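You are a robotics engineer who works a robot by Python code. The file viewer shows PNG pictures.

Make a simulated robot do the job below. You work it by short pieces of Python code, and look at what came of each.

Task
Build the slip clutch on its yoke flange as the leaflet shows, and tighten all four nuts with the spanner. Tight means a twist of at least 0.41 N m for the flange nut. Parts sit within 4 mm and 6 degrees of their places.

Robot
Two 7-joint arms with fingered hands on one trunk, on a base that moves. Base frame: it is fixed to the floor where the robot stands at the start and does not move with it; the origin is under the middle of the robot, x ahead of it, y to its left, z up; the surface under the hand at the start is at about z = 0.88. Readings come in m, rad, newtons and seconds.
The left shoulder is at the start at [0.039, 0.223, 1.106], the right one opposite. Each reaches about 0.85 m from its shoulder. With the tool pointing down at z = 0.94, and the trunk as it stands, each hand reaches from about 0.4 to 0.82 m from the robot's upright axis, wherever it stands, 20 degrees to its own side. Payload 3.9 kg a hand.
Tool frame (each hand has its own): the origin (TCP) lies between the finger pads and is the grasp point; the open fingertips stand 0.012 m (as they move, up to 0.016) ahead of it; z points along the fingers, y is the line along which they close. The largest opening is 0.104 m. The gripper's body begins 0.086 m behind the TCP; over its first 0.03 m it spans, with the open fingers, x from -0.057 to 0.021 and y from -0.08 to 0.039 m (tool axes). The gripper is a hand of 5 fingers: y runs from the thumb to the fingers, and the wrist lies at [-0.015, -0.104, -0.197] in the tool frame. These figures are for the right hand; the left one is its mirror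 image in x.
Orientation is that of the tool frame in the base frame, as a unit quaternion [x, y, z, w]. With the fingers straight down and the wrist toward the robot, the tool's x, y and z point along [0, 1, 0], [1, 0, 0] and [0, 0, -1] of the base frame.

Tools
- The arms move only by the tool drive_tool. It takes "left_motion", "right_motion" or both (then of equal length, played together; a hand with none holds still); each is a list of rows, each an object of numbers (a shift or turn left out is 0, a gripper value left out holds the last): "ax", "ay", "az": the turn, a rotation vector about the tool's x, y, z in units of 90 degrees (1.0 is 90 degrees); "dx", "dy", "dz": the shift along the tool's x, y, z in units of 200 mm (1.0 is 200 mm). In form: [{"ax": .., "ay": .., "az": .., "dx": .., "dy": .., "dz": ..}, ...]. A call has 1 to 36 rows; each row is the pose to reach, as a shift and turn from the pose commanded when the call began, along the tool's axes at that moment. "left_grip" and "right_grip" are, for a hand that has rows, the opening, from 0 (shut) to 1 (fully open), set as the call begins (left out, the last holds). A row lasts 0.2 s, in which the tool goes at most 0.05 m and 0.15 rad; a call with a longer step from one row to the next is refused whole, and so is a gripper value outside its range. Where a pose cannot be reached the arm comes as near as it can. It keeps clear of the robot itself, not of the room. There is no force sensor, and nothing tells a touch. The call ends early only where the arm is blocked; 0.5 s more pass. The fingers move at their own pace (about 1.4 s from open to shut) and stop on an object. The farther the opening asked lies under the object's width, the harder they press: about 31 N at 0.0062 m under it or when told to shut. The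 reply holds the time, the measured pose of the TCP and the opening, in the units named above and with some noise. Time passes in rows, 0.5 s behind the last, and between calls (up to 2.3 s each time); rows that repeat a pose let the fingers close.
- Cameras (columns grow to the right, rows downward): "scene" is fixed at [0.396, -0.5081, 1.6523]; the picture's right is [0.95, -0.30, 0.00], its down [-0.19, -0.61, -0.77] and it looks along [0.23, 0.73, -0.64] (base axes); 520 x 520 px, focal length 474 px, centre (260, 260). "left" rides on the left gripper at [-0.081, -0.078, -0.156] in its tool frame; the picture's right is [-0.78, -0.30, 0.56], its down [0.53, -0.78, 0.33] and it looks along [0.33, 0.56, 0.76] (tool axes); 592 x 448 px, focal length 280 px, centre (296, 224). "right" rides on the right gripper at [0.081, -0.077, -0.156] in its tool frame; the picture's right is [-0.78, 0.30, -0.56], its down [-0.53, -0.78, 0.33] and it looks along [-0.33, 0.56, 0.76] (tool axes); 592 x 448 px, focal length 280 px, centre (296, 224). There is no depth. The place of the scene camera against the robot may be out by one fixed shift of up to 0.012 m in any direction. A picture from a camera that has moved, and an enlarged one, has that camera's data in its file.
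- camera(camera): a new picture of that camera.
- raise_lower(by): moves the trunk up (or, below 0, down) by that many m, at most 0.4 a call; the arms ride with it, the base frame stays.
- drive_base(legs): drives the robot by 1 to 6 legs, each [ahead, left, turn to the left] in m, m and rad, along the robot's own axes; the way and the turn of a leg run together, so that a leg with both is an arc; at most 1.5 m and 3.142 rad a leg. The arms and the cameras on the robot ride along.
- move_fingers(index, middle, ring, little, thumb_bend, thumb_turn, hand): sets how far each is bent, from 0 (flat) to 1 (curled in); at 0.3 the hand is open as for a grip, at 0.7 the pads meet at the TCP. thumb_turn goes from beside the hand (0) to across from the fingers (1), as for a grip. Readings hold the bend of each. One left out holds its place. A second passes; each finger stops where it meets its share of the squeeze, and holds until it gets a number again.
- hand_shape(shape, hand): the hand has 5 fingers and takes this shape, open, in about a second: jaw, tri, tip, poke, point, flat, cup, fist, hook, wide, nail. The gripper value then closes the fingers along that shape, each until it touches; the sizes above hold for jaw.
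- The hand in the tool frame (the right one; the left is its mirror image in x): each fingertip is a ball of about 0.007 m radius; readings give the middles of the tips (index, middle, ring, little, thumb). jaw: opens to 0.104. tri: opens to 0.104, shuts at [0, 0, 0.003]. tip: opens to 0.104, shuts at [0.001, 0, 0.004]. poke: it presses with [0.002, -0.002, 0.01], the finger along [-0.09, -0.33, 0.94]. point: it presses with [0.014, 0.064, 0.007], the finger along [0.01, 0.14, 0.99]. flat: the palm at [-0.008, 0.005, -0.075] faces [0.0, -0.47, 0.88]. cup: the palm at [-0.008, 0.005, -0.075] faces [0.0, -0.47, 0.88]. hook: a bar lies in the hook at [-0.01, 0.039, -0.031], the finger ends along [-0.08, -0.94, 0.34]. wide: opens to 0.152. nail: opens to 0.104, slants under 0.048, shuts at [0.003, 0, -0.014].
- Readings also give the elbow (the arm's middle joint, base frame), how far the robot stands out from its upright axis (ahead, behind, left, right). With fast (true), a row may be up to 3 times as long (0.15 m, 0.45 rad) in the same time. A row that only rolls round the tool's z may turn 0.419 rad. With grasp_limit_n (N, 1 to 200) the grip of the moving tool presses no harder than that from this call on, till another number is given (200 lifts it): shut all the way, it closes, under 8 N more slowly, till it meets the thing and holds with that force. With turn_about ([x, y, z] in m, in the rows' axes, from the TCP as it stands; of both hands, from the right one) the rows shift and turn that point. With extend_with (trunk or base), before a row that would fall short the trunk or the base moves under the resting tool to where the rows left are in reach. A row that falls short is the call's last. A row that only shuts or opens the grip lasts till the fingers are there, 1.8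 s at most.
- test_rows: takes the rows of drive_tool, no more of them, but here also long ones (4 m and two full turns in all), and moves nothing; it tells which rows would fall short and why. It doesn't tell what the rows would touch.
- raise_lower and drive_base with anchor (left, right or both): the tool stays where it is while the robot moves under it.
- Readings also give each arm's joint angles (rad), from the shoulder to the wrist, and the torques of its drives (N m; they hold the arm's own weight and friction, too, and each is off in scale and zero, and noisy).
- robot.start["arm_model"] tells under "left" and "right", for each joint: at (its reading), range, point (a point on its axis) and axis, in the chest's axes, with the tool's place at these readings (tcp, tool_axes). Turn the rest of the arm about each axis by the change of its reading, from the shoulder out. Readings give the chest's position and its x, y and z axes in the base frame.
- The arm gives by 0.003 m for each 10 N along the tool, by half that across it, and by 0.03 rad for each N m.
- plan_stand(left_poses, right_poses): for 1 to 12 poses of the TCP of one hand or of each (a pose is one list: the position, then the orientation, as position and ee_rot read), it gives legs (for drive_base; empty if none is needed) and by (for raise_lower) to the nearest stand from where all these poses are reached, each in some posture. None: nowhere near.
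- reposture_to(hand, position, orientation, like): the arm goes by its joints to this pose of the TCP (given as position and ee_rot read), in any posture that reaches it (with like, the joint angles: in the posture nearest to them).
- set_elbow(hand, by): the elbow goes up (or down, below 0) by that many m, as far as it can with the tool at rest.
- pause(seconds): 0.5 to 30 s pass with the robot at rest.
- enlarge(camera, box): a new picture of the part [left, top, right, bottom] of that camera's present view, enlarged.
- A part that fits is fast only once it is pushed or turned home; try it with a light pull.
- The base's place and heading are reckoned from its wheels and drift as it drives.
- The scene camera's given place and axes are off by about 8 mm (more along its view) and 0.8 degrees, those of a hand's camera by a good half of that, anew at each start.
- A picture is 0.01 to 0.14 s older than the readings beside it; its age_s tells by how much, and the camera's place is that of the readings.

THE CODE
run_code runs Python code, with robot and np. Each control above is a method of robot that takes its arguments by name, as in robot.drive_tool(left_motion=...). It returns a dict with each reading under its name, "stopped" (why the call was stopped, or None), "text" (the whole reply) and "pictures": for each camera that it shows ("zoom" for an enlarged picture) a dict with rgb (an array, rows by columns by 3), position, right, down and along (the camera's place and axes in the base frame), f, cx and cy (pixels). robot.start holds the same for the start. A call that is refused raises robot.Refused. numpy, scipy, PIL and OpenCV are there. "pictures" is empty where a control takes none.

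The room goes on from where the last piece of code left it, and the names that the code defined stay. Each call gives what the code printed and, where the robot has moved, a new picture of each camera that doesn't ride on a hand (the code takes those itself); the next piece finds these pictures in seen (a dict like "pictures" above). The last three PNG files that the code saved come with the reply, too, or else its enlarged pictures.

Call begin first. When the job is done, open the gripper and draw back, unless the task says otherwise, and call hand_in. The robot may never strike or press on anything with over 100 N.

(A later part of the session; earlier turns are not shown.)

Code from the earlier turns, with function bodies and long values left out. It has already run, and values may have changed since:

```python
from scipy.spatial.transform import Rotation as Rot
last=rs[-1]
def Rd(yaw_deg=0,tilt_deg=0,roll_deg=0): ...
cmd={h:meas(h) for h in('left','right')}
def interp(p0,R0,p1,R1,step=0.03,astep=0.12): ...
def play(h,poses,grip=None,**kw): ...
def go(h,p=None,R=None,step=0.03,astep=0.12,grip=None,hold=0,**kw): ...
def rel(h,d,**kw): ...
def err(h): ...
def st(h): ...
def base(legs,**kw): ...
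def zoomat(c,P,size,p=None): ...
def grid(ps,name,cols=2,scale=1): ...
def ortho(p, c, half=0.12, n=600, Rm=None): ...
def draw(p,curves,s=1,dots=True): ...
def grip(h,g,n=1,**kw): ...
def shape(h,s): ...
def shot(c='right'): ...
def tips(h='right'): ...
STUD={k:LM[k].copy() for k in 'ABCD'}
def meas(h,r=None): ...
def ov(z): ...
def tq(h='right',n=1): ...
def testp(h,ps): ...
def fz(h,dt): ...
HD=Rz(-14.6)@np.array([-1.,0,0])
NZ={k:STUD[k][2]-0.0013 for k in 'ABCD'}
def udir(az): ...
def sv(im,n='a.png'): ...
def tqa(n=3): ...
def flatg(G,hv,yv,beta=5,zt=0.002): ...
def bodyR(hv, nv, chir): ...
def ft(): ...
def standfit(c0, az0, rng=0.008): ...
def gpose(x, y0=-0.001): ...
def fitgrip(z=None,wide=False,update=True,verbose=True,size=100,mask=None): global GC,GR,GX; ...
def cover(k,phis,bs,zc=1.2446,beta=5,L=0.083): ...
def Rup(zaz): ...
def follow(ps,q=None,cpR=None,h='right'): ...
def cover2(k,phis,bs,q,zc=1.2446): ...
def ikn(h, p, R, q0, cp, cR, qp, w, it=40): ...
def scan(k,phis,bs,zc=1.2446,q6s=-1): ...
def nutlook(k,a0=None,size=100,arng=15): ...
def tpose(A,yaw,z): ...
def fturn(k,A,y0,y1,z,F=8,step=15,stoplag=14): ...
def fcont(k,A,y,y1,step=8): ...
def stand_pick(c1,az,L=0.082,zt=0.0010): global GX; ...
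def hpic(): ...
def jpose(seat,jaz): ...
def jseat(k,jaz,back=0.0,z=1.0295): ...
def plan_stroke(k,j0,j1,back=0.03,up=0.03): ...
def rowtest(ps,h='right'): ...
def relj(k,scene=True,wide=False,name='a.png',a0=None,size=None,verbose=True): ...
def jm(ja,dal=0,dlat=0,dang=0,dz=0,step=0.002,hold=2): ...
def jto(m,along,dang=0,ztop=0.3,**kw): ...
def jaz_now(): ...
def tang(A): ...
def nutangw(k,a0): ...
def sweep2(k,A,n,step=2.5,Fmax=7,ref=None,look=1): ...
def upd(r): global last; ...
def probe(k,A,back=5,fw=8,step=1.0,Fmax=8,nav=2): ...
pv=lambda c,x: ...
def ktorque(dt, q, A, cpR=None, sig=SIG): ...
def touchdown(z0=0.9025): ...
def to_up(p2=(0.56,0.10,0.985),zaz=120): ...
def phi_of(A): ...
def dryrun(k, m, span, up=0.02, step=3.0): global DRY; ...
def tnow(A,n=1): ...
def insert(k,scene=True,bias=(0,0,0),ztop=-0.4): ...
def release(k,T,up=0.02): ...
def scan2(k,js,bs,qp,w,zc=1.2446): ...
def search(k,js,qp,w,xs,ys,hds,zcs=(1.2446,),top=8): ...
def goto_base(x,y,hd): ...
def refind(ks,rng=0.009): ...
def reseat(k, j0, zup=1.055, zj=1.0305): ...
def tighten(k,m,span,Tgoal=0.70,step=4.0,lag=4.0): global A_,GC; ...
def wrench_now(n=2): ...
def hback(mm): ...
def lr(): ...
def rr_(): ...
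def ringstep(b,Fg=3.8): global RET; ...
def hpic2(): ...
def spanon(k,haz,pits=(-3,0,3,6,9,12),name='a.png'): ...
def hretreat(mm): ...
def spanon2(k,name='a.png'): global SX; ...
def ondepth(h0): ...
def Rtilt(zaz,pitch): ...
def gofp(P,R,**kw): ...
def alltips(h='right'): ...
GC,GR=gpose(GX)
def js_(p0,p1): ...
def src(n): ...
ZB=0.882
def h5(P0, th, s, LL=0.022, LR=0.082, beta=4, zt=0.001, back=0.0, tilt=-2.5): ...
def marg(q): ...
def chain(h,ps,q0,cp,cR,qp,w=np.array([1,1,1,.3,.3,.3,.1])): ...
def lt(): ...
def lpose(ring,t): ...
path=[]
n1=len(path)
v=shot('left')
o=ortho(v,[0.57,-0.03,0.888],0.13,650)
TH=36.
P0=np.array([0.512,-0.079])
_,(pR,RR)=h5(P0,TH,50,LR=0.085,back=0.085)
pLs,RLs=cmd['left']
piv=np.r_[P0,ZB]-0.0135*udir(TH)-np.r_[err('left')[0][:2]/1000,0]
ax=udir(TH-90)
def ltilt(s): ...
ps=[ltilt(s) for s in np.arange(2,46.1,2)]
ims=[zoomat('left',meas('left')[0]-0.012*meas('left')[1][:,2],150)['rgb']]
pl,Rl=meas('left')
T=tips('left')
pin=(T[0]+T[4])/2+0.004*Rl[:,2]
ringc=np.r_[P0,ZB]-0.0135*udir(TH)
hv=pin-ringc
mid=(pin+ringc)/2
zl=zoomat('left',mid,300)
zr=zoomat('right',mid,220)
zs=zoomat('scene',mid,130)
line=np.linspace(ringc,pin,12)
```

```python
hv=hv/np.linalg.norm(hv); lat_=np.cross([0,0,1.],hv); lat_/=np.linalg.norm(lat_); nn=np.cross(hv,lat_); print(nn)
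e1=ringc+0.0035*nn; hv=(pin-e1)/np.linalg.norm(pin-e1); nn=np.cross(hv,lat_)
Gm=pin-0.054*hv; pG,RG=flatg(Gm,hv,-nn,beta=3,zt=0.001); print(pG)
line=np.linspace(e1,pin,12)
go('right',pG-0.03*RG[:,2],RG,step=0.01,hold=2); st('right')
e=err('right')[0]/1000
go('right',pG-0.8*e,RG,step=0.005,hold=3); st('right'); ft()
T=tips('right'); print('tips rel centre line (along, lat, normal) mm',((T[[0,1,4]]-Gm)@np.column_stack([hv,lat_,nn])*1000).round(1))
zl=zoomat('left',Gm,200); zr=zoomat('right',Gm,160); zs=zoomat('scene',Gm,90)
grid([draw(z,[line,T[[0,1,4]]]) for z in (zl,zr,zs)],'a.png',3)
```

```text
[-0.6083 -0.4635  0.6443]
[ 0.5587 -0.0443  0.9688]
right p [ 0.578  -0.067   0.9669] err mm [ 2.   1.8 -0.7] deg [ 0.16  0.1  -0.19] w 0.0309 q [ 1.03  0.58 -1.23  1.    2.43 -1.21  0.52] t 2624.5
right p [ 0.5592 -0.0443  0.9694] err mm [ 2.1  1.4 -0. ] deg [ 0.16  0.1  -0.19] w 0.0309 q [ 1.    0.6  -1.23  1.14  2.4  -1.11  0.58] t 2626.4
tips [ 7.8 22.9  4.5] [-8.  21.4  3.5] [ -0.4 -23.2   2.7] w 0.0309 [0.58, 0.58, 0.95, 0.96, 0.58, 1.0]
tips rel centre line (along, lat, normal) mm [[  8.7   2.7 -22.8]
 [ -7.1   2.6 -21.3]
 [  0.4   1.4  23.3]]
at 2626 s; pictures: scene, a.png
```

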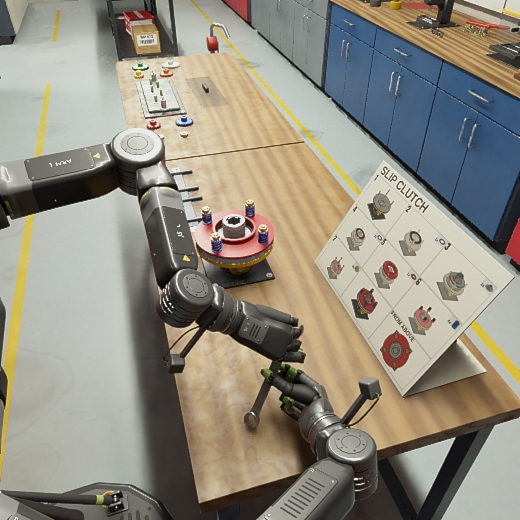

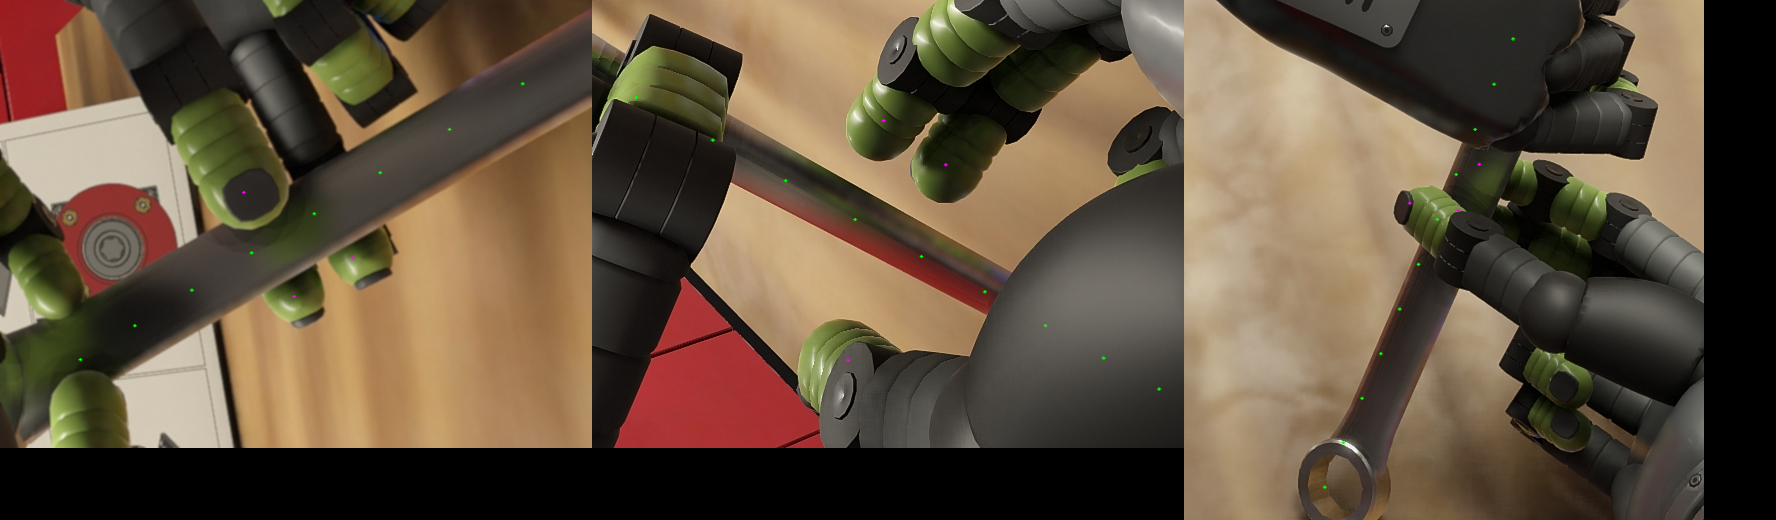

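```python
grip('right',0.12,2,grasp_limit_n=7); ft(); lt(); ims=[zoomat('left',Gm,200)['rgb'],zoomat('right',Gm,160)['rgb']]
grip('right',0.0,3,grasp_limit_n=7); ft(); lt(); grip('right',0.0,3,grasp_limit_n=11); ft(); lt()
ims+=[zoomat('left',Gm,200)['rgb'],zoomat('right',Gm,160)['rgb']]; grid(ims,'a.png',2)
```

```text
tips [ 8.6 12.6  4.8] [-8.1 13.2  4.2] [ -0.3 -13.8   3.5] w 0.0109 [0.64, 0.65, 0.95, 0.96, 0.65, 1.0]
L tips [ -2.3  12.  -14.6] [ -1.8 -16.5 -14.6] w 0.0147
tips [7.9 5.1 5. ] [-9.3  5.6  4.1] [-0.5 -9.7  3.2] w 0.0 [0.66, 0.7, 0.99, 1.0, 0.68, 1.0]
L tips [ -2.3  12.  -14.6] [ -1.8 -16.5 -14.6] w 0.015
tips [9.5 7.5 4. ] [-8.   6.8  3.3] [ 0.3 -8.3  2.8] w 0.001 [0.68, 0.7, 1.0, 1.0, 0.69, 1.0]
L tips [ -3.1  13.9 -14.7] [ -1.8 -16.5 -14.6] w 0.0151
at 2630 s; pictures: scene, a.png
```

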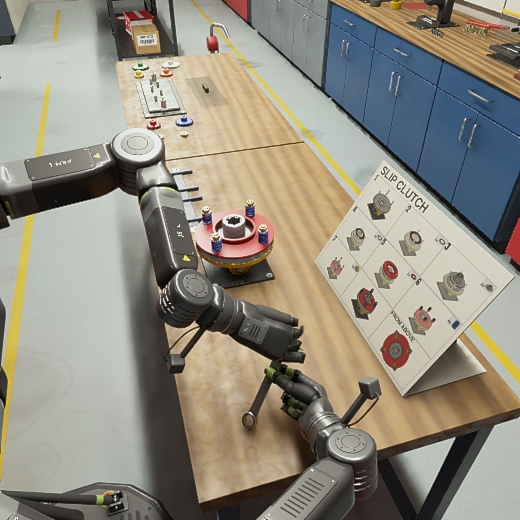

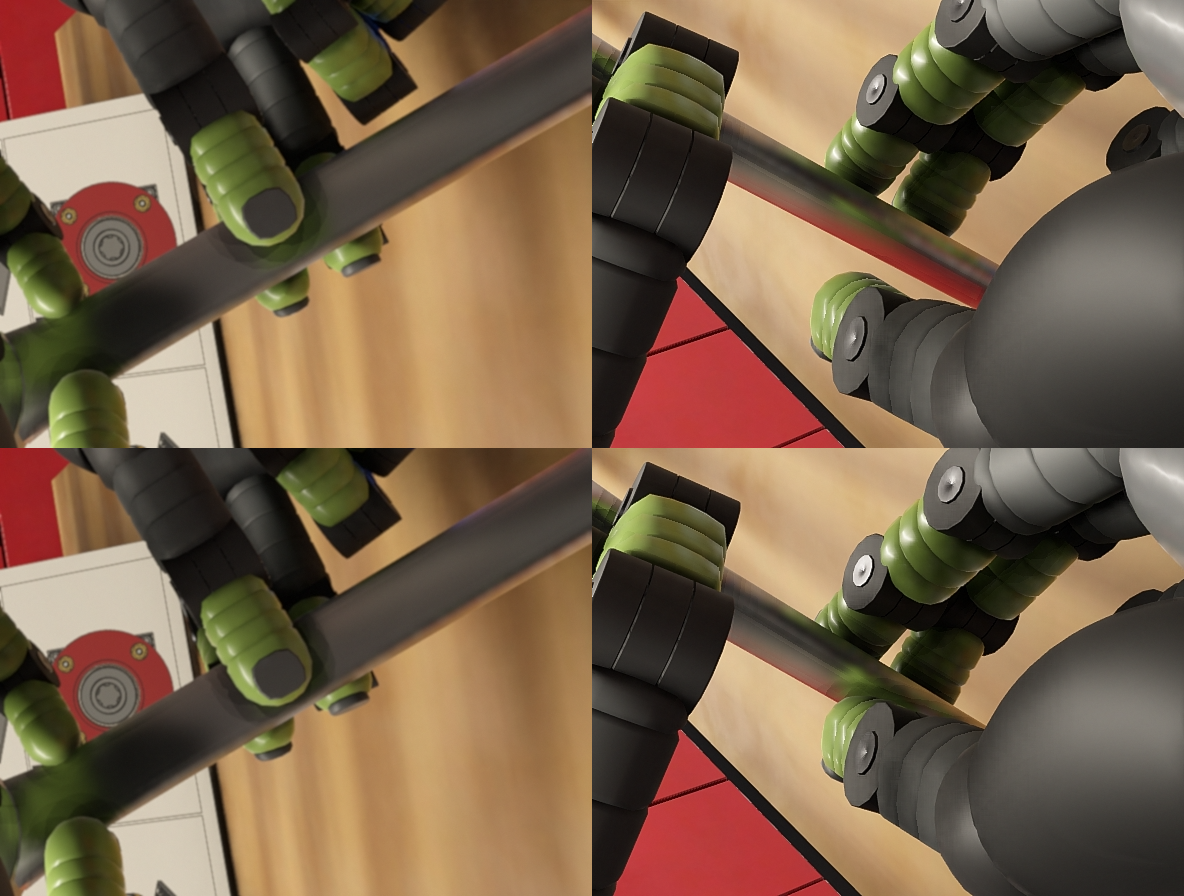

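```python
grip('left',0.33,3); lt(); ft()
pl,Rl=cmd['left']; go('left',pl-0.05*Rl[:,2]+0.01*Rl[:,0],step=0.008,hold=0); ft()
go('left',[0.48,0.10,1.15],step=0.025,hold=0)
GX=np.array([85.,0,0,3,2.]); z=fitgrip(wide=True); grid([ov(z),shot('left')],'a.png',2)
```

```text
L tips [ -2.3  24.8 -14. ] [ -1.6 -24.6 -15. ] w 0.0345
tips [9.4 7.4 4.6] [-8.2  7.1  3.5] [ 0.3 -8.3  2.8] w 0.0002 [0.68, 0.7, 1.0, 1.0, 0.69, 1.0]
tips [9.4 7.4 4.6] [-8.2  7.1  3.5] [ 0.3 -8.3  2.8] w 0.0002 [0.68, 0.7, 1.0, 1.0, 0.69, 1.0]
grip L,depth,pitch,beta,roll [87.5  0.3 -1.4 -1.3  4. ] seat [87.6 -1.9 -1.9] score 0.64
at 2637 s; pictures: scene, a.png
```

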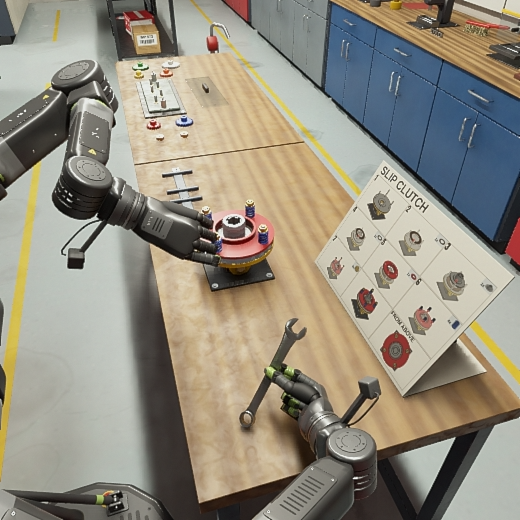

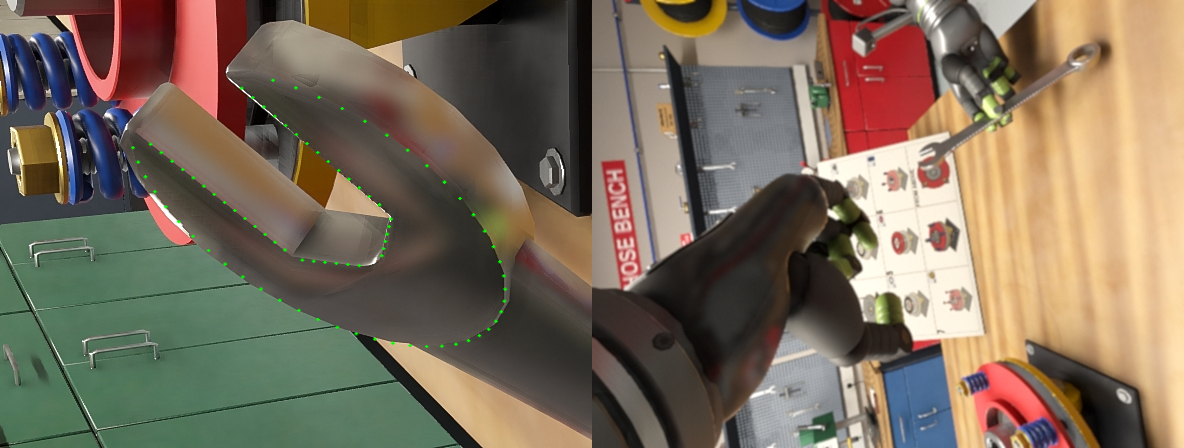

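```python
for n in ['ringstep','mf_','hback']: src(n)
go('left',[0.377,0.276,1.22],Rd(0),step=0.025,astep=0.1); shape('left','tri'); grip('left',0.1,1)
rel('right',[0,0,0.06],step=0.006,hold=1); ft()
def edgeR(az):
    hv=udir(az)+[0,0,0.0055/0.186]; hv/=np.linalg.norm(hv); n=udir(az+90); Rb,_=bodyR(hv,n,1); return Rb@GR.T
def to_edge(xy=(0.54,0.05),az=62,z=0.93,zmid=1.0):
    p0,R0=cmd['right']; R1=edgeR(az); p1=np.r_[xy,max(zmid,0.0)]
    ps=interp(p0,R0,p1,R1,0.015,0.06)+interp(p1,R1,np.r_[xy,z],R1,0.012,0.06)
    low=min(min((p+R@(GC+GR@(0.2*HD)))[2],(p+R@(GC+GR@[0.02,0,0]))[2]) for p,R in ps); print('lowest',round(low,3),testp('right',ps))
    return ps
ps=to_edge()
```

```text
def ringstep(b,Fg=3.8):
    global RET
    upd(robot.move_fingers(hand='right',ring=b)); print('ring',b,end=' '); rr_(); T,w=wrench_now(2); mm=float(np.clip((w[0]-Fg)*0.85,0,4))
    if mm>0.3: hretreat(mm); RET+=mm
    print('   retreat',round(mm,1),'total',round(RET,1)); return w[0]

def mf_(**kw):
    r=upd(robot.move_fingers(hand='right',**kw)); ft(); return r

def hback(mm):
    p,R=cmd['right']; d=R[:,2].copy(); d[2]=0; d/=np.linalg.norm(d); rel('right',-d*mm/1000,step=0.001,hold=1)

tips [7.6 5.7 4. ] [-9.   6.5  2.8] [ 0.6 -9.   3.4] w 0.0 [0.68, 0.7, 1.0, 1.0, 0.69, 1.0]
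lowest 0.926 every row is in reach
at 2647 s; pictures: scene
```

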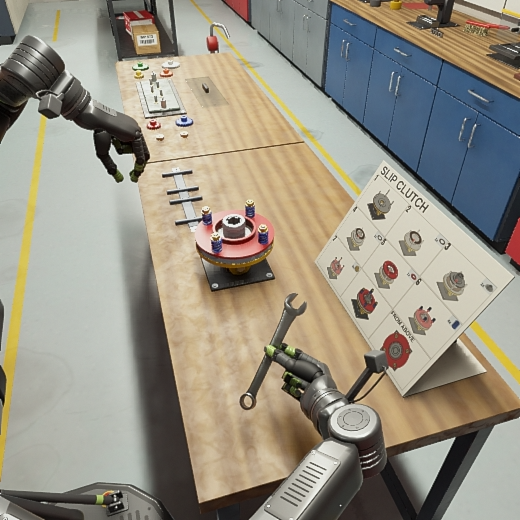

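```python
play('right',ps+[ps[-1]]*2); ft(); st('right'); z=fitgrip(wide=True); im=[ov(z)]
go('right',R=edgeR(62),hold=1); z0=touchdown(0.9045); z=fitgrip(wide=True); im.append(ov(z)); im.append(zoomat('scene',cmd['right'][0],130)['rgb']); grid(im,'a.png',3)
```

```text
tips [10.1  6.6  4.6] [-8.9  6.8  2.2] [ 0.8 -8.8  2.8] w 0.0005 [0.69, 0.7, 1.0, 1.0, 0.69, 1.0]
right p [0.5402 0.0502 0.9313] err mm [0.2 0.2 1.3] deg [ 0.03 -0.05  0.08] w 0.0005 q [ 1.6  -0.02 -1.97  1.58  0.98 -1.57  2.21] t 2654.4
grip L,depth,pitch,beta,roll [88.7 -0.6  0.1 -1.   1.7] seat [88.6 -4.2 -2.4] score 0.66
0.9039 0.9047 0.1 | 0.9033 0.9038 -0.5 | 0.9027 0.9036 0.2 | 0.9021 0.9031 0.2 | 0.9015 0.9015 -0.2 | 0.9009 0.9015 0.1 | 0.9003 0.9002 -0.1 | 0.8997 0.9004 -0.0 | 0.8991 0.8999 0.2 | 0.8985 0.8974 0.2 | 0.8979 0.8972 -0.6 | 0.8973 0.8974 -0.1 | 0.8967 0.8964 0.2 | 0.8961 0.8961 0.6 | 0.8955 0.8946 2.3 | 
tips [10.5  6.6  4.3] [-10.1   5.4   2.6] [ 1.4 -8.5  3.2] w 0.0003 [0.68, 0.7, 1.0, 1.0, 0.69, 1.0]
grip L,depth,pitch,beta,roll [87.6  0.5 -4.1 -5.3  1.1] seat [87.2  2.3 -7.6] score 0.56
at 2667 s; pictures: scene, a.png
```

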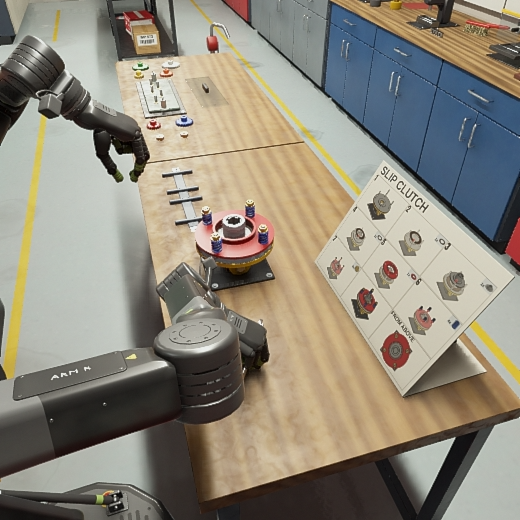

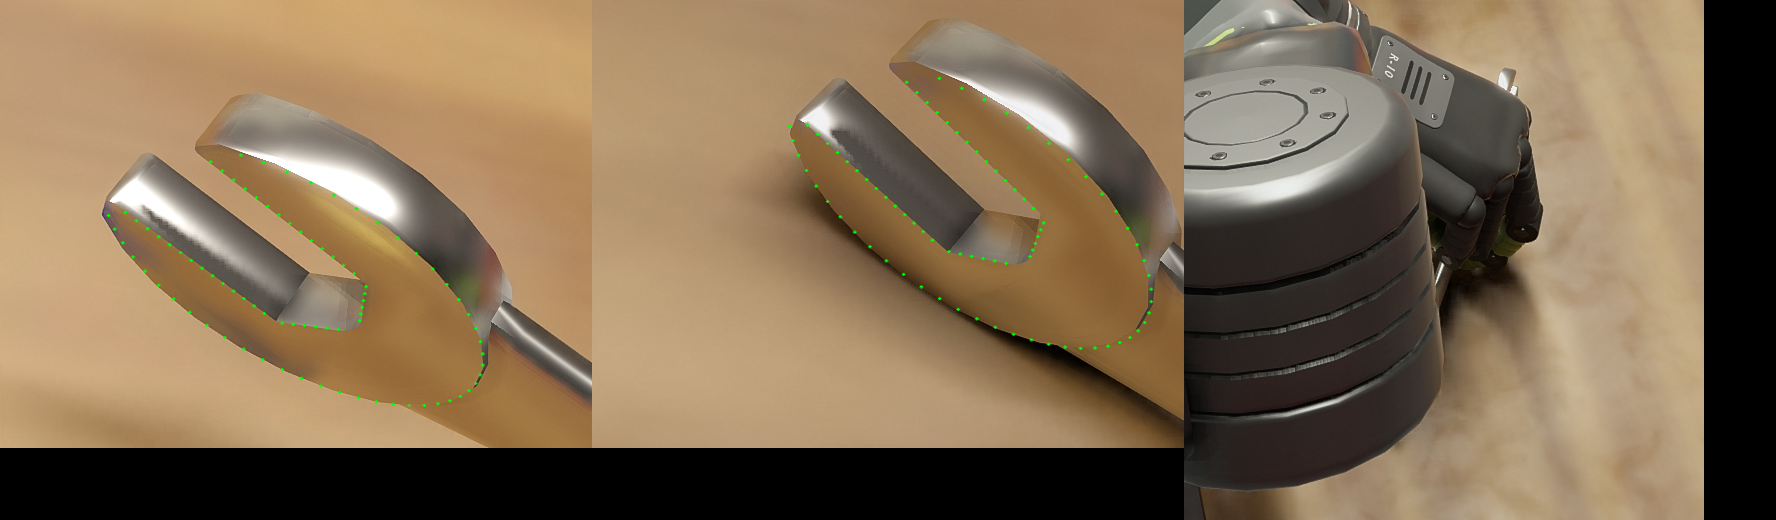

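```python
rel('right',[0,0,0.0015],hold=1); rr_()
for b in (0.9,0.85,0.82):
    upd(robot.move_fingers(hand='right',ring=b)); print(b,end=' '); rr_()
p,R=meas('right'); v=shot('right'); z=zoomat('right',p-0.02*R[:,0],170)
zl=zoomat('left',p,110)
grid([z,zl],'a.png',2); print(last['right_fingertips'])
```

```text
[0.68, 0.7, 1.0, 1.0, 0.69, 1.0] [[9.0, 8.0, 5.0], [-10.0, 5.0, 3.0], [-25.0, -4.0, -65.0], [1.0, -8.0, 3.0]]
0.9 [0.67, 0.71, 0.98, 1.0, 0.69, 1.0] [[9.0, 7.0, 5.0], [-10.0, 5.0, 3.0], [-25.0, -7.0, -59.0], [1.0, -8.0, 3.0]]
0.85 [0.67, 0.7, 0.95, 1.0, 0.69, 1.0] [[9.0, 7.0, 5.0], [-10.0, 5.0, 3.0], [-24.0, -8.0, -54.0], [1.0, -8.0, 3.0]]
0.82 [0.67, 0.7, 0.91, 1.0, 0.69, 1.0] [[9.0, 7.0, 5.0], [-10.0, 5.0, 3.0], [-25.0, -10.0, -47.0], [1.0, -8.0, 3.0]]
[[0.009, 0.0068, 0.0048], [-0.0101, 0.0054, 0.0026], [-0.0251, -0.0103, -0.0474], [-0.0369, -0.0052, -0.0707], [0.0014, -0.0085, 0.0032]]
at 2670 s; pictures: scene, a.png
```

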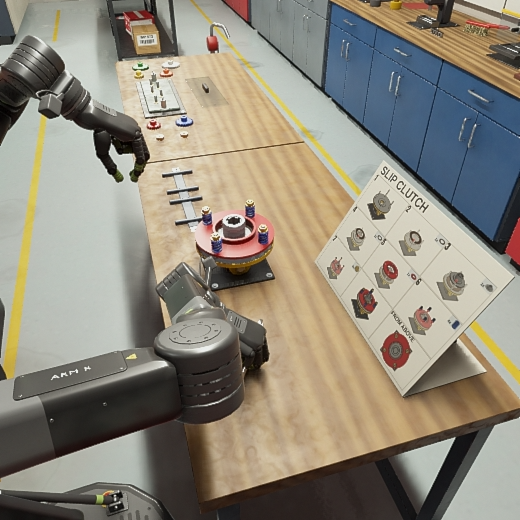

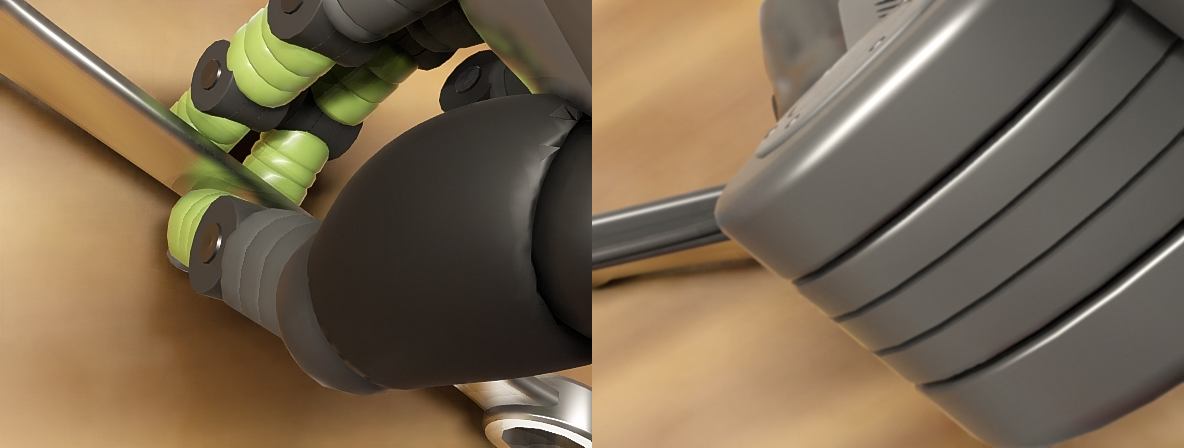

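```python
for i in range(3):
    upd(robot.pause(seconds=1.0)); rr_()
for b in (0.8,0.78):
    upd(robot.move_fingers(hand='right',ring=b)); print(b,end=' '); rr_(); upd(robot.pause(seconds=1.0)); rr_()
```

```text
[0.67, 0.7, 0.91, 1.0, 0.69, 1.0] [[9.0, 7.0, 5.0], [-10.0, 5.0, 3.0], [-25.0, -10.0, -47.0], [1.0, -8.0, 3.0]]
[0.67, 0.7, 0.91, 1.0, 0.69, 1.0] [[9.0, 7.0, 5.0], [-10.0, 5.0, 3.0], [-25.0, -10.0, -47.0], [1.0, -8.0, 3.0]]
[0.67, 0.7, 0.91, 1.0, 0.69, 1.0] [[9.0, 7.0, 5.0], [-10.0, 5.0, 3.0], [-25.0, -10.0, -47.0], [1.0, -8.0, 3.0]]
0.8 [0.67, 0.7, 0.89, 1.0, 0.69, 1.0] [[9.0, 7.0, 5.0], [-10.0, 5.0, 3.0], [-25.0, -11.0, -42.0], [1.0, -8.0, 3.0]]
[0.67, 0.7, 0.88, 1.0, 0.69, 1.0] [[9.0, 7.0, 5.0], [-10.0, 5.0, 3.0], [-25.0, -11.0, -42.0], [1.0, -8.0, 3.0]]
0.78 [0.67, 0.7, 0.86, 1.0, 0.69, 1.0] [[9.0, 7.0, 5.0], [-10.0, 5.0, 3.0], [-24.0, -11.0, -38.0], [1.0, -8.0, 3.0]]
[0.67, 0.7, 0.86, 1.0, 0.69, 1.0] [[9.0, 7.0, 5.0], [-10.0, 5.0, 3.0], [-25.0, -11.0, -36.0], [1.0, -8.0, 3.0]]
at 2677 s; pictures: scene
```

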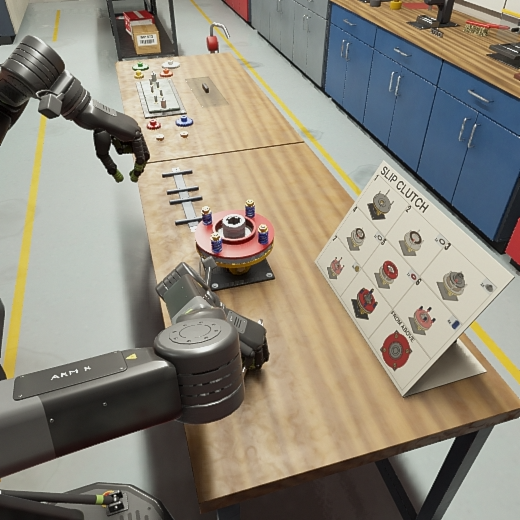

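```python
t0=tqa(3)
for b in (0.75,0.73,0.715,0.70,0.69,0.68):
    upd(robot.move_fingers(hand='right',ring=b)); F=fz('right',tqa(2)-t0); print(b,'F',round(F,1),end=' '); rr_()
    if F>1.0: break
p,R=meas('right'); z=zoomat('right',p-0.02*R[:,0],170); grid([z,zoomat('scene',p,60)],'a.png',2)
```

```text
0.75 F 0.0 [0.67, 0.7, 0.83, 1.0, 0.69, 1.0] [[9.0, 7.0, 5.0], [-10.0, 5.0, 3.0], [-26.0, -10.0, -30.0], [1.0, -8.0, 3.0]]
0.73 F 0.0 [0.67, 0.7, 0.81, 1.0, 0.69, 1.0] [[9.0, 7.0, 5.0], [-10.0, 5.0, 3.0], [-24.0, -9.0, -24.0], [1.0, -8.0, 3.0]]
0.715 F 0.1 [0.67, 0.7, 0.78, 1.0, 0.69, 1.0] [[9.0, 7.0, 5.0], [-10.0, 5.0, 3.0], [-25.0, -6.0, -18.0], [1.0, -8.0, 3.0]]
0.7 F -0.1 [0.67, 0.7, 0.76, 1.0, 0.69, 1.0] [[9.0, 7.0, 5.0], [-10.0, 5.0, 3.0], [-26.0, -3.0, -15.0], [1.0, -8.0, 3.0]]
0.69 F 0.3 [0.67, 0.7, 0.76, 1.0, 0.69, 1.0] [[9.0, 8.0, 5.0], [-10.0, 5.0, 3.0], [-26.0, -2.0, -13.0], [1.0, -8.0, 3.0]]
0.68 F 0.7 [0.67, 0.7, 0.76, 1.0, 0.69, 1.0] [[9.0, 8.0, 5.0], [-10.0, 5.0, 3.0], [-26.0, -2.0, -13.0], [1.0, -8.0, 3.0]]
at 2686 s; pictures: scene, a.png
```

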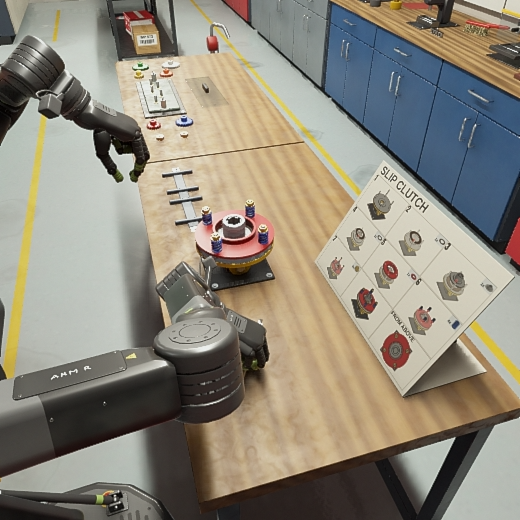

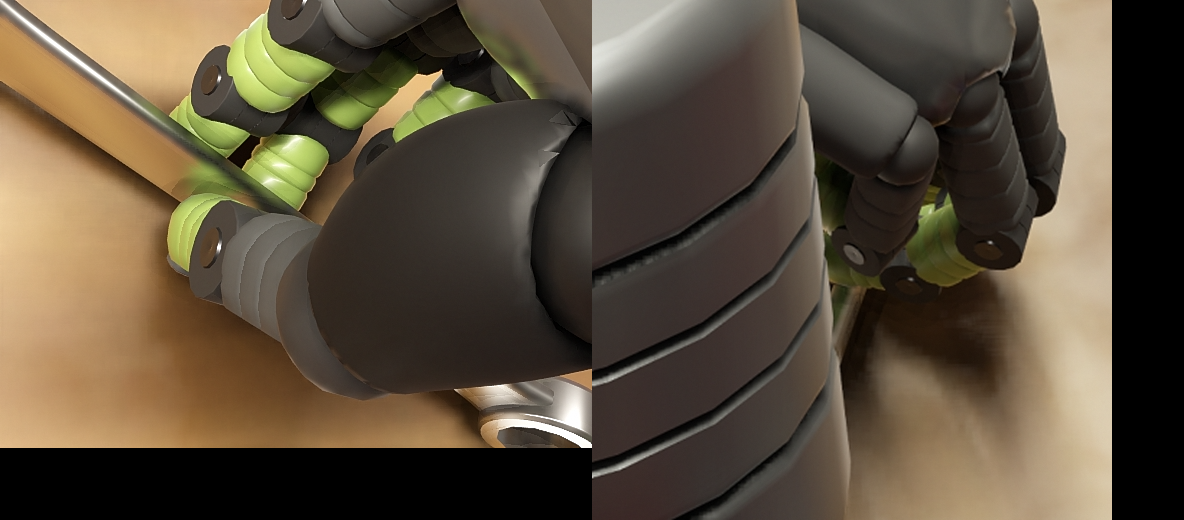

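```python
zs0=cmd['right'][0][2]
for i in range(16):
    rel('right',[0,0,-0.0007],hold=1); F=fz('right',tq()-t0); print(round((zs0-cmd['right'][0][2])*1000,1),round((zs0-meas('right')[0][2])*1000,1),'F',round(F,1),end=' '); rr_()
    if F>15: break
p,R=meas('right'); z=zoomat('right',p-0.02*R[:,0],170); z2=fitgrip(wide=True); grid([z,ov(z2),zoomat('scene',p,60)],'a.png',3)
```

```text
0.7 0.5 F 0.5 [0.67, 0.7, 0.76, 1.0, 0.69, 1.0] [[9.0, 8.0, 5.0], [-10.0, 5.0, 3.0], [-26.0, -2.0, -13.0], [1.0, -8.0, 3.0]]
1.4 0.6 F 2.0 [0.67, 0.7, 0.76, 1.0, 0.69, 1.0] [[9.0, 8.0, 5.0], [-10.0, 5.0, 3.0], [-26.0, -2.0, -13.0], [1.0, -8.0, 3.0]]
2.1 0.6 F 2.4 [0.67, 0.7, 0.76, 1.0, 0.69, 1.0] [[9.0, 8.0, 5.0], [-10.0, 5.0, 3.0], [-26.0, -2.0, -13.0], [1.0, -8.0, 3.0]]
2.8 0.8 F 4.5 [0.67, 0.7, 0.76, 1.0, 0.69, 1.0] [[9.0, 8.0, 5.0], [-10.0, 5.0, 3.0], [-26.0, -2.0, -13.0], [1.0, -8.0, 3.0]]
3.5 1.0 F 6.0 [0.67, 0.7, 0.76, 1.0, 0.69, 1.0] [[9.0, 8.0, 5.0], [-10.0, 5.0, 3.0], [-26.0, -2.0, -13.0], [1.0, -8.0, 3.0]]
4.2 0.5 F 7.0 [0.67, 0.7, 0.76, 1.0, 0.69, 1.0] [[9.0, 8.0, 5.0], [-10.0, 5.0, 3.0], [-26.0, -2.0, -13.0], [1.0, -8.0, 3.0]]
4.9 0.7 F 7.1 [0.67, 0.71, 0.76, 1.0, 0.69, 1.0] [[9.0, 7.0, 4.0], [-10.0, 5.0, 3.0], [-26.0, -2.0, -13.0], [1.0, -8.0, 3.0]]
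5.6 0.7 F 7.4 [0.67, 0.71, 0.76, 1.0, 0.69, 1.0] [[9.0, 7.0, 4.0], [-10.0, 5.0, 3.0], [-26.0, -2.0, -13.0], [1.0, -8.0, 3.0]]
6.3 0.9 F 8.3 [0.67, 0.71, 0.76, 1.0, 0.69, 1.0] [[9.0, 7.0, 4.0], [-10.0, 5.0, 3.0], [-26.0, -2.0, -13.0], [1.0, -8.0, 3.0]]
7.0 1.0 F 9.9 [0.67, 0.71, 0.76, 1.0, 0.69, 1.0] [[9.0, 7.0, 4.0], [-10.0, 5.0, 3.0], [-26.0, -2.0, -14.0], [1.0, -8.0, 3.0]]
7.7 1.0 F 10.0 [0.67, 0.71, 0.76, 1.0, 0.69, 1.0] [[9.0, 7.0, 4.0], [-10.0, 5.0, 3.0], [-26.0, -2.0, -14.0], [1.0, -8.0, 3.0]]
8.4 1.0 F 13.5 [0.67, 0.71, 0.76, 1.0, 0.69, 1.0] [[9.0, 7.0, 4.0], [-10.0, 5.0, 3.0], [-26.0, -2.0, -14.0], [1.0, -8.0, 3.0]]
9.1 1.1 F 12.3 [0.67, 0.71, 0.76, 1.0, 0.69, 1.0] [[9.0, 7.0, 4.0], [-10.0, 5.0, 3.0], [-26.0, -2.0, -14.0], [1.0, -8.0, 3.0]]
9.8 1.1 F 12.2 [0.67, 0.71, 0.76, 1.0, 0.69, 1.0] [[9.0, 7.0, 4.0], [-10.0, 5.0, 3.0], [-26.0, -2.0, -14.0], [1.0, -8.0, 3.0]]
10.5 1.3 F 14.9 [0.68, 0.71, 0.76, 1.0, 0.69, 1.0] [[9.0, 7.0, 4.0], [-10.0, 5.0, 3.0], [-26.0, -2.0, -14.0], [1.0, -8.0, 3.0]]
11.2 1.3 F 14.9 [0.68, 0.71, 0.76, 1.0, 0.69, 1.0] [[9.0, 7.0, 4.0], [-10.0, 5.0, 3.0], [-26.0, -2.0, -14.0], [1.0, -8.0, 3.0]]
grip L,depth,pitch,beta,roll [88.   0.9 -4.2 -4.6  1.9] seat [87.7  2.5 -6.4] score 0.59
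at 2694 s; pictures: scene, a.png
```

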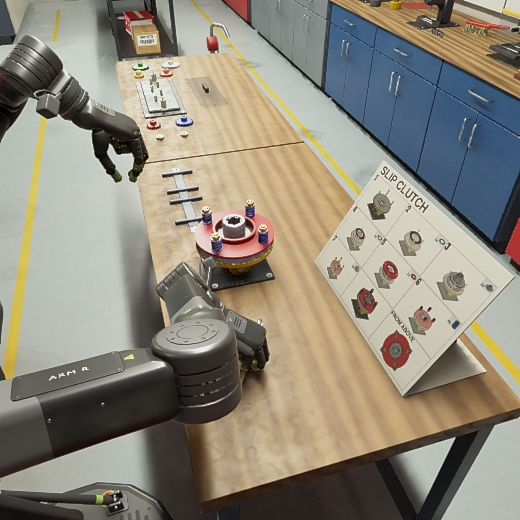

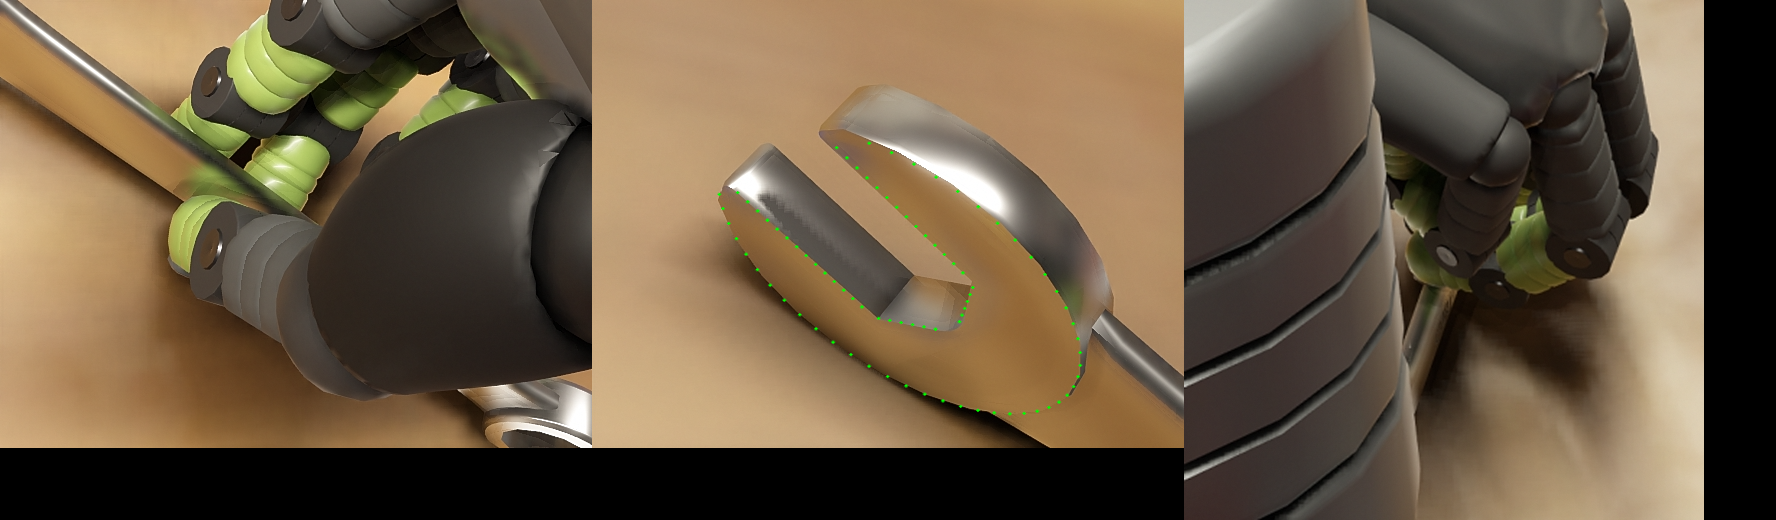

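```python
go('right',np.r_[cmd['right'][0][:2],zs0],step=0.002,hold=1); rr_()
rel('right',[0,0,0.012],step=0.002,hold=2); rr_(); z=fitgrip(wide=True); im=[ov(z)]
p0,R0=cmd['right']; p1=np.r_[p0[:2],0.95]; p2=np.array([0.50,-0.10,1.05])
ps=interp(p0,R0,p1,R0,0.01,0.1)+interp(p1,R0,p2,Rup(115),0.015,0.06); print(testp('right',ps))
play('right',ps+[ps[-1]]*2); rr_(); st('right'); z=fitgrip(wide=True); im.append(ov(z)); im.append(zoomat('scene',cmd['right'][0],130)['rgb']); grid(im,'a.png',3)
```

```text
[0.67, 0.7, 0.76, 1.0, 0.69, 1.0] [[9.0, 8.0, 4.0], [-10.0, 5.0, 3.0], [-25.0, -2.0, -13.0], [1.0, -8.0, 3.0]]
[0.67, 0.71, 0.71, 1.0, 0.69, 1.0] [[9.0, 8.0, 4.0], [-10.0, 5.0, 3.0], [-26.0, 8.0, -6.0], [1.0, -8.0, 3.0]]
grip L,depth,pitch,beta,roll [85.4  0.6 -4.5 -4.7  4.3] seat [85.1  2.8 -6.6] score 0.58
every row is in reach
[0.67, 0.71, 0.71, 1.0, 0.69, 1.0] [[10.0, 7.0, 5.0], [-10.0, 5.0, 3.0], [-26.0, 9.0, -5.0], [1.0, -8.0, 3.0]]
right p [ 0.5    -0.1004  1.05  ] err mm [ 0.  -0.4  0. ] deg [ 0.08  0.02 -0.17] w 0.0034 q [ 1.2   0.85 -1.27  1.5   2.24 -1.4   1.69] t 2705.4
grip L,depth,pitch,beta,roll [87.5  0.9 -5.3 -4.6  4.8] seat [87.1  4.1 -6.3] score 0.67
at 2705 s; pictures: scene, a.png
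```

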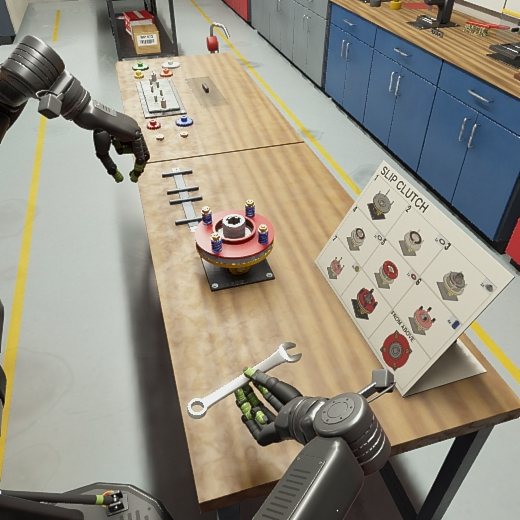

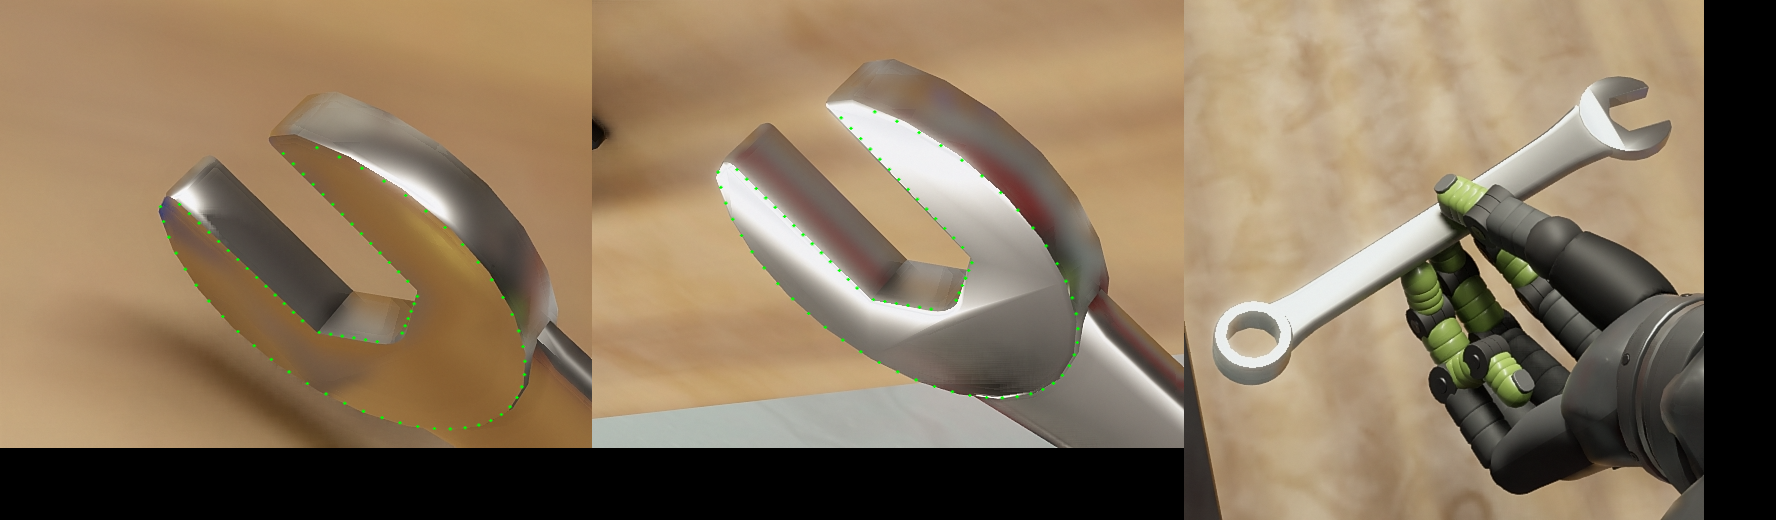

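```python
ps=interp(*cmd['right'],np.array([0.50,-0.25,1.08]),Rup(115),0.015); print(testp('right',ps)); play('right',ps+[ps[-1]]); st('right')
lg=goto_base(0.063,0.328,0); print(lg); base(lg); rr_(); st('right')
z=fitgrip(wide=True); v=shot('right')
pts=np.array([np.r_[STUD[k][:2],NZ[k]] for k in 'ABCD']); grid([draw(v,[pts]),ov(z)],'a.png',2)
```

```text
every row is in reach
right p [ 0.5007 -0.2507  1.0791] err mm [ 0.7 -0.7 -0.9] deg [ 0.08  0.02 -0.17] w 0.0034 q [ 1.24  1.04 -1.22  1.3   2.31 -1.72  1.47] t 2708.7
[[-0.005806457494168799, 0.3318488436794205, 0.0], [0, 0, -0.025]]
base [ 0.066   0.3204 -0.004 ]
[0.67, 0.71, 0.71, 1.0, 0.69, 1.0] [[10.0, 7.0, 5.0], [-10.0, 5.0, 3.0], [-26.0, 9.0, -5.0], [1.0, -8.0, 3.0]]
right p [0.4814 0.0584 1.0791] err mm [0. 0. 0.] deg [0. 0. 0.] w 0.0034 q [ 1.24  1.04 -1.22  1.3   2.31 -1.72  1.47] t 2711.1
grip L,depth,pitch,beta,roll [88.8  0.  -6.  -4.7  4.6] seat [88.3  5.3 -7.5] score 0.68
at 2711 s; pictures: scene, a.png
```

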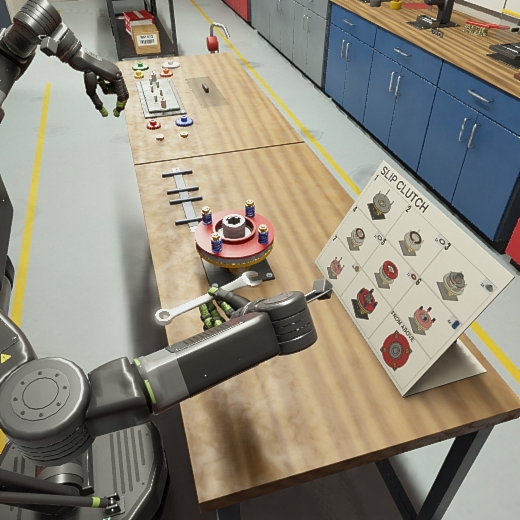

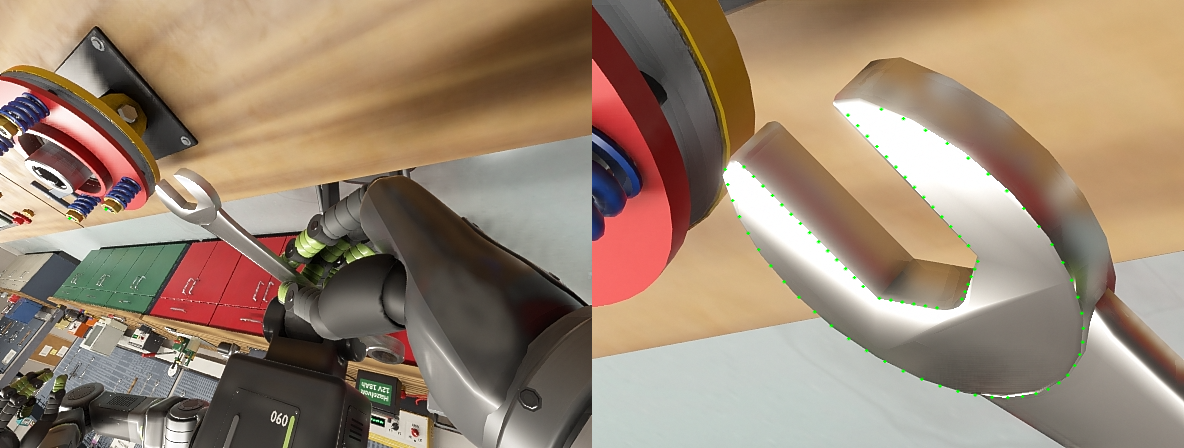

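```python
ps=to_edge((0.53,0.10),62,0.925,1.0)
play('right',ps+[ps[-1]]*2); rr_(); st('right'); z=fitgrip(wide=True); im=[ov(z)]
go('right',R=edgeR(62),hold=1)
def touchdown2(z0=0.9025,Fs=1.2):
    go('right',np.r_[cmd['right'][0][:2],z0+0.003],step=0.006,hold=1); go('right',np.r_[cmd['right'][0][:2],z0],step=0.001,hold=1)
    b=[tqa(2)]; Fp=0
    for i in range(16):
        rel('right',[0,0,-0.0006],hold=1); F=fz('right',tq()-np.mean(b[-3:],0)); print(cmd['right'][0][2].round(4),round(F,1),end=' | ')
        if F<0.5: b.append(tq())
        if F>Fs and Fp>0.4 or F>2.2: break
        Fp=F
    print(); rr_()
touchdown2(0.9010); z=fitgrip(wide=True); im.append(ov(z)); p,R=meas('right'); c1,Rb,az,z=standfit(p+R@GC,62); im.append(ov(z)); grid(im,'a.png',3)
```

```text
lowest 0.922 every row is in reach
[0.67, 0.71, 0.71, 1.0, 0.69, 1.0] [[10.0, 7.0, 5.0], [-10.0, 5.0, 3.0], [-26.0, 9.0, -5.0], [1.0, -8.0, 3.0]]
right p [0.532  0.102  0.9277] err mm [2.  2.  2.7] deg [-0.09 -0.17 -0.06] w 0.0034 q [ 1.33  0.83 -1.68  2.02  0.56 -1.51  1.7 ] t 2720.6
grip L,depth,pitch,beta,roll [86.6 -1.2 -5.6 -2.3  4.7] seat [86.4  4.5 -4.8] score 0.63
0.9004 -0.1 | 0.8998 0.3 | 0.8992 0.0 | 0.8986 0.2 | 0.898 -0.3 | 0.8974 0.2 | 0.8968 0.1 | 0.8962 -0.1 | 0.8956 0.4 | 0.895 0.2 | 0.8944 0.2 | 0.8938 1.7 | 0.8932 2.8 | 
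[0.67, 0.71, 0.71, 1.0, 0.69, 1.0] [[10.0, 7.0, 5.0], [-10.0, 5.0, 3.0], [-26.0, 9.0, -5.0], [1.0, -8.0, 3.0]]
grip L,depth,pitch,beta,roll [87.5 -0.8 -5.9 -4.6  4.2] seat [87.1  5.  -7.9] score 0.6
stand [0.5684 0.1797 0.9005] az 62.3 roll -0.1 score 0.65
at 2731 s; pictures: scene, a.png
```

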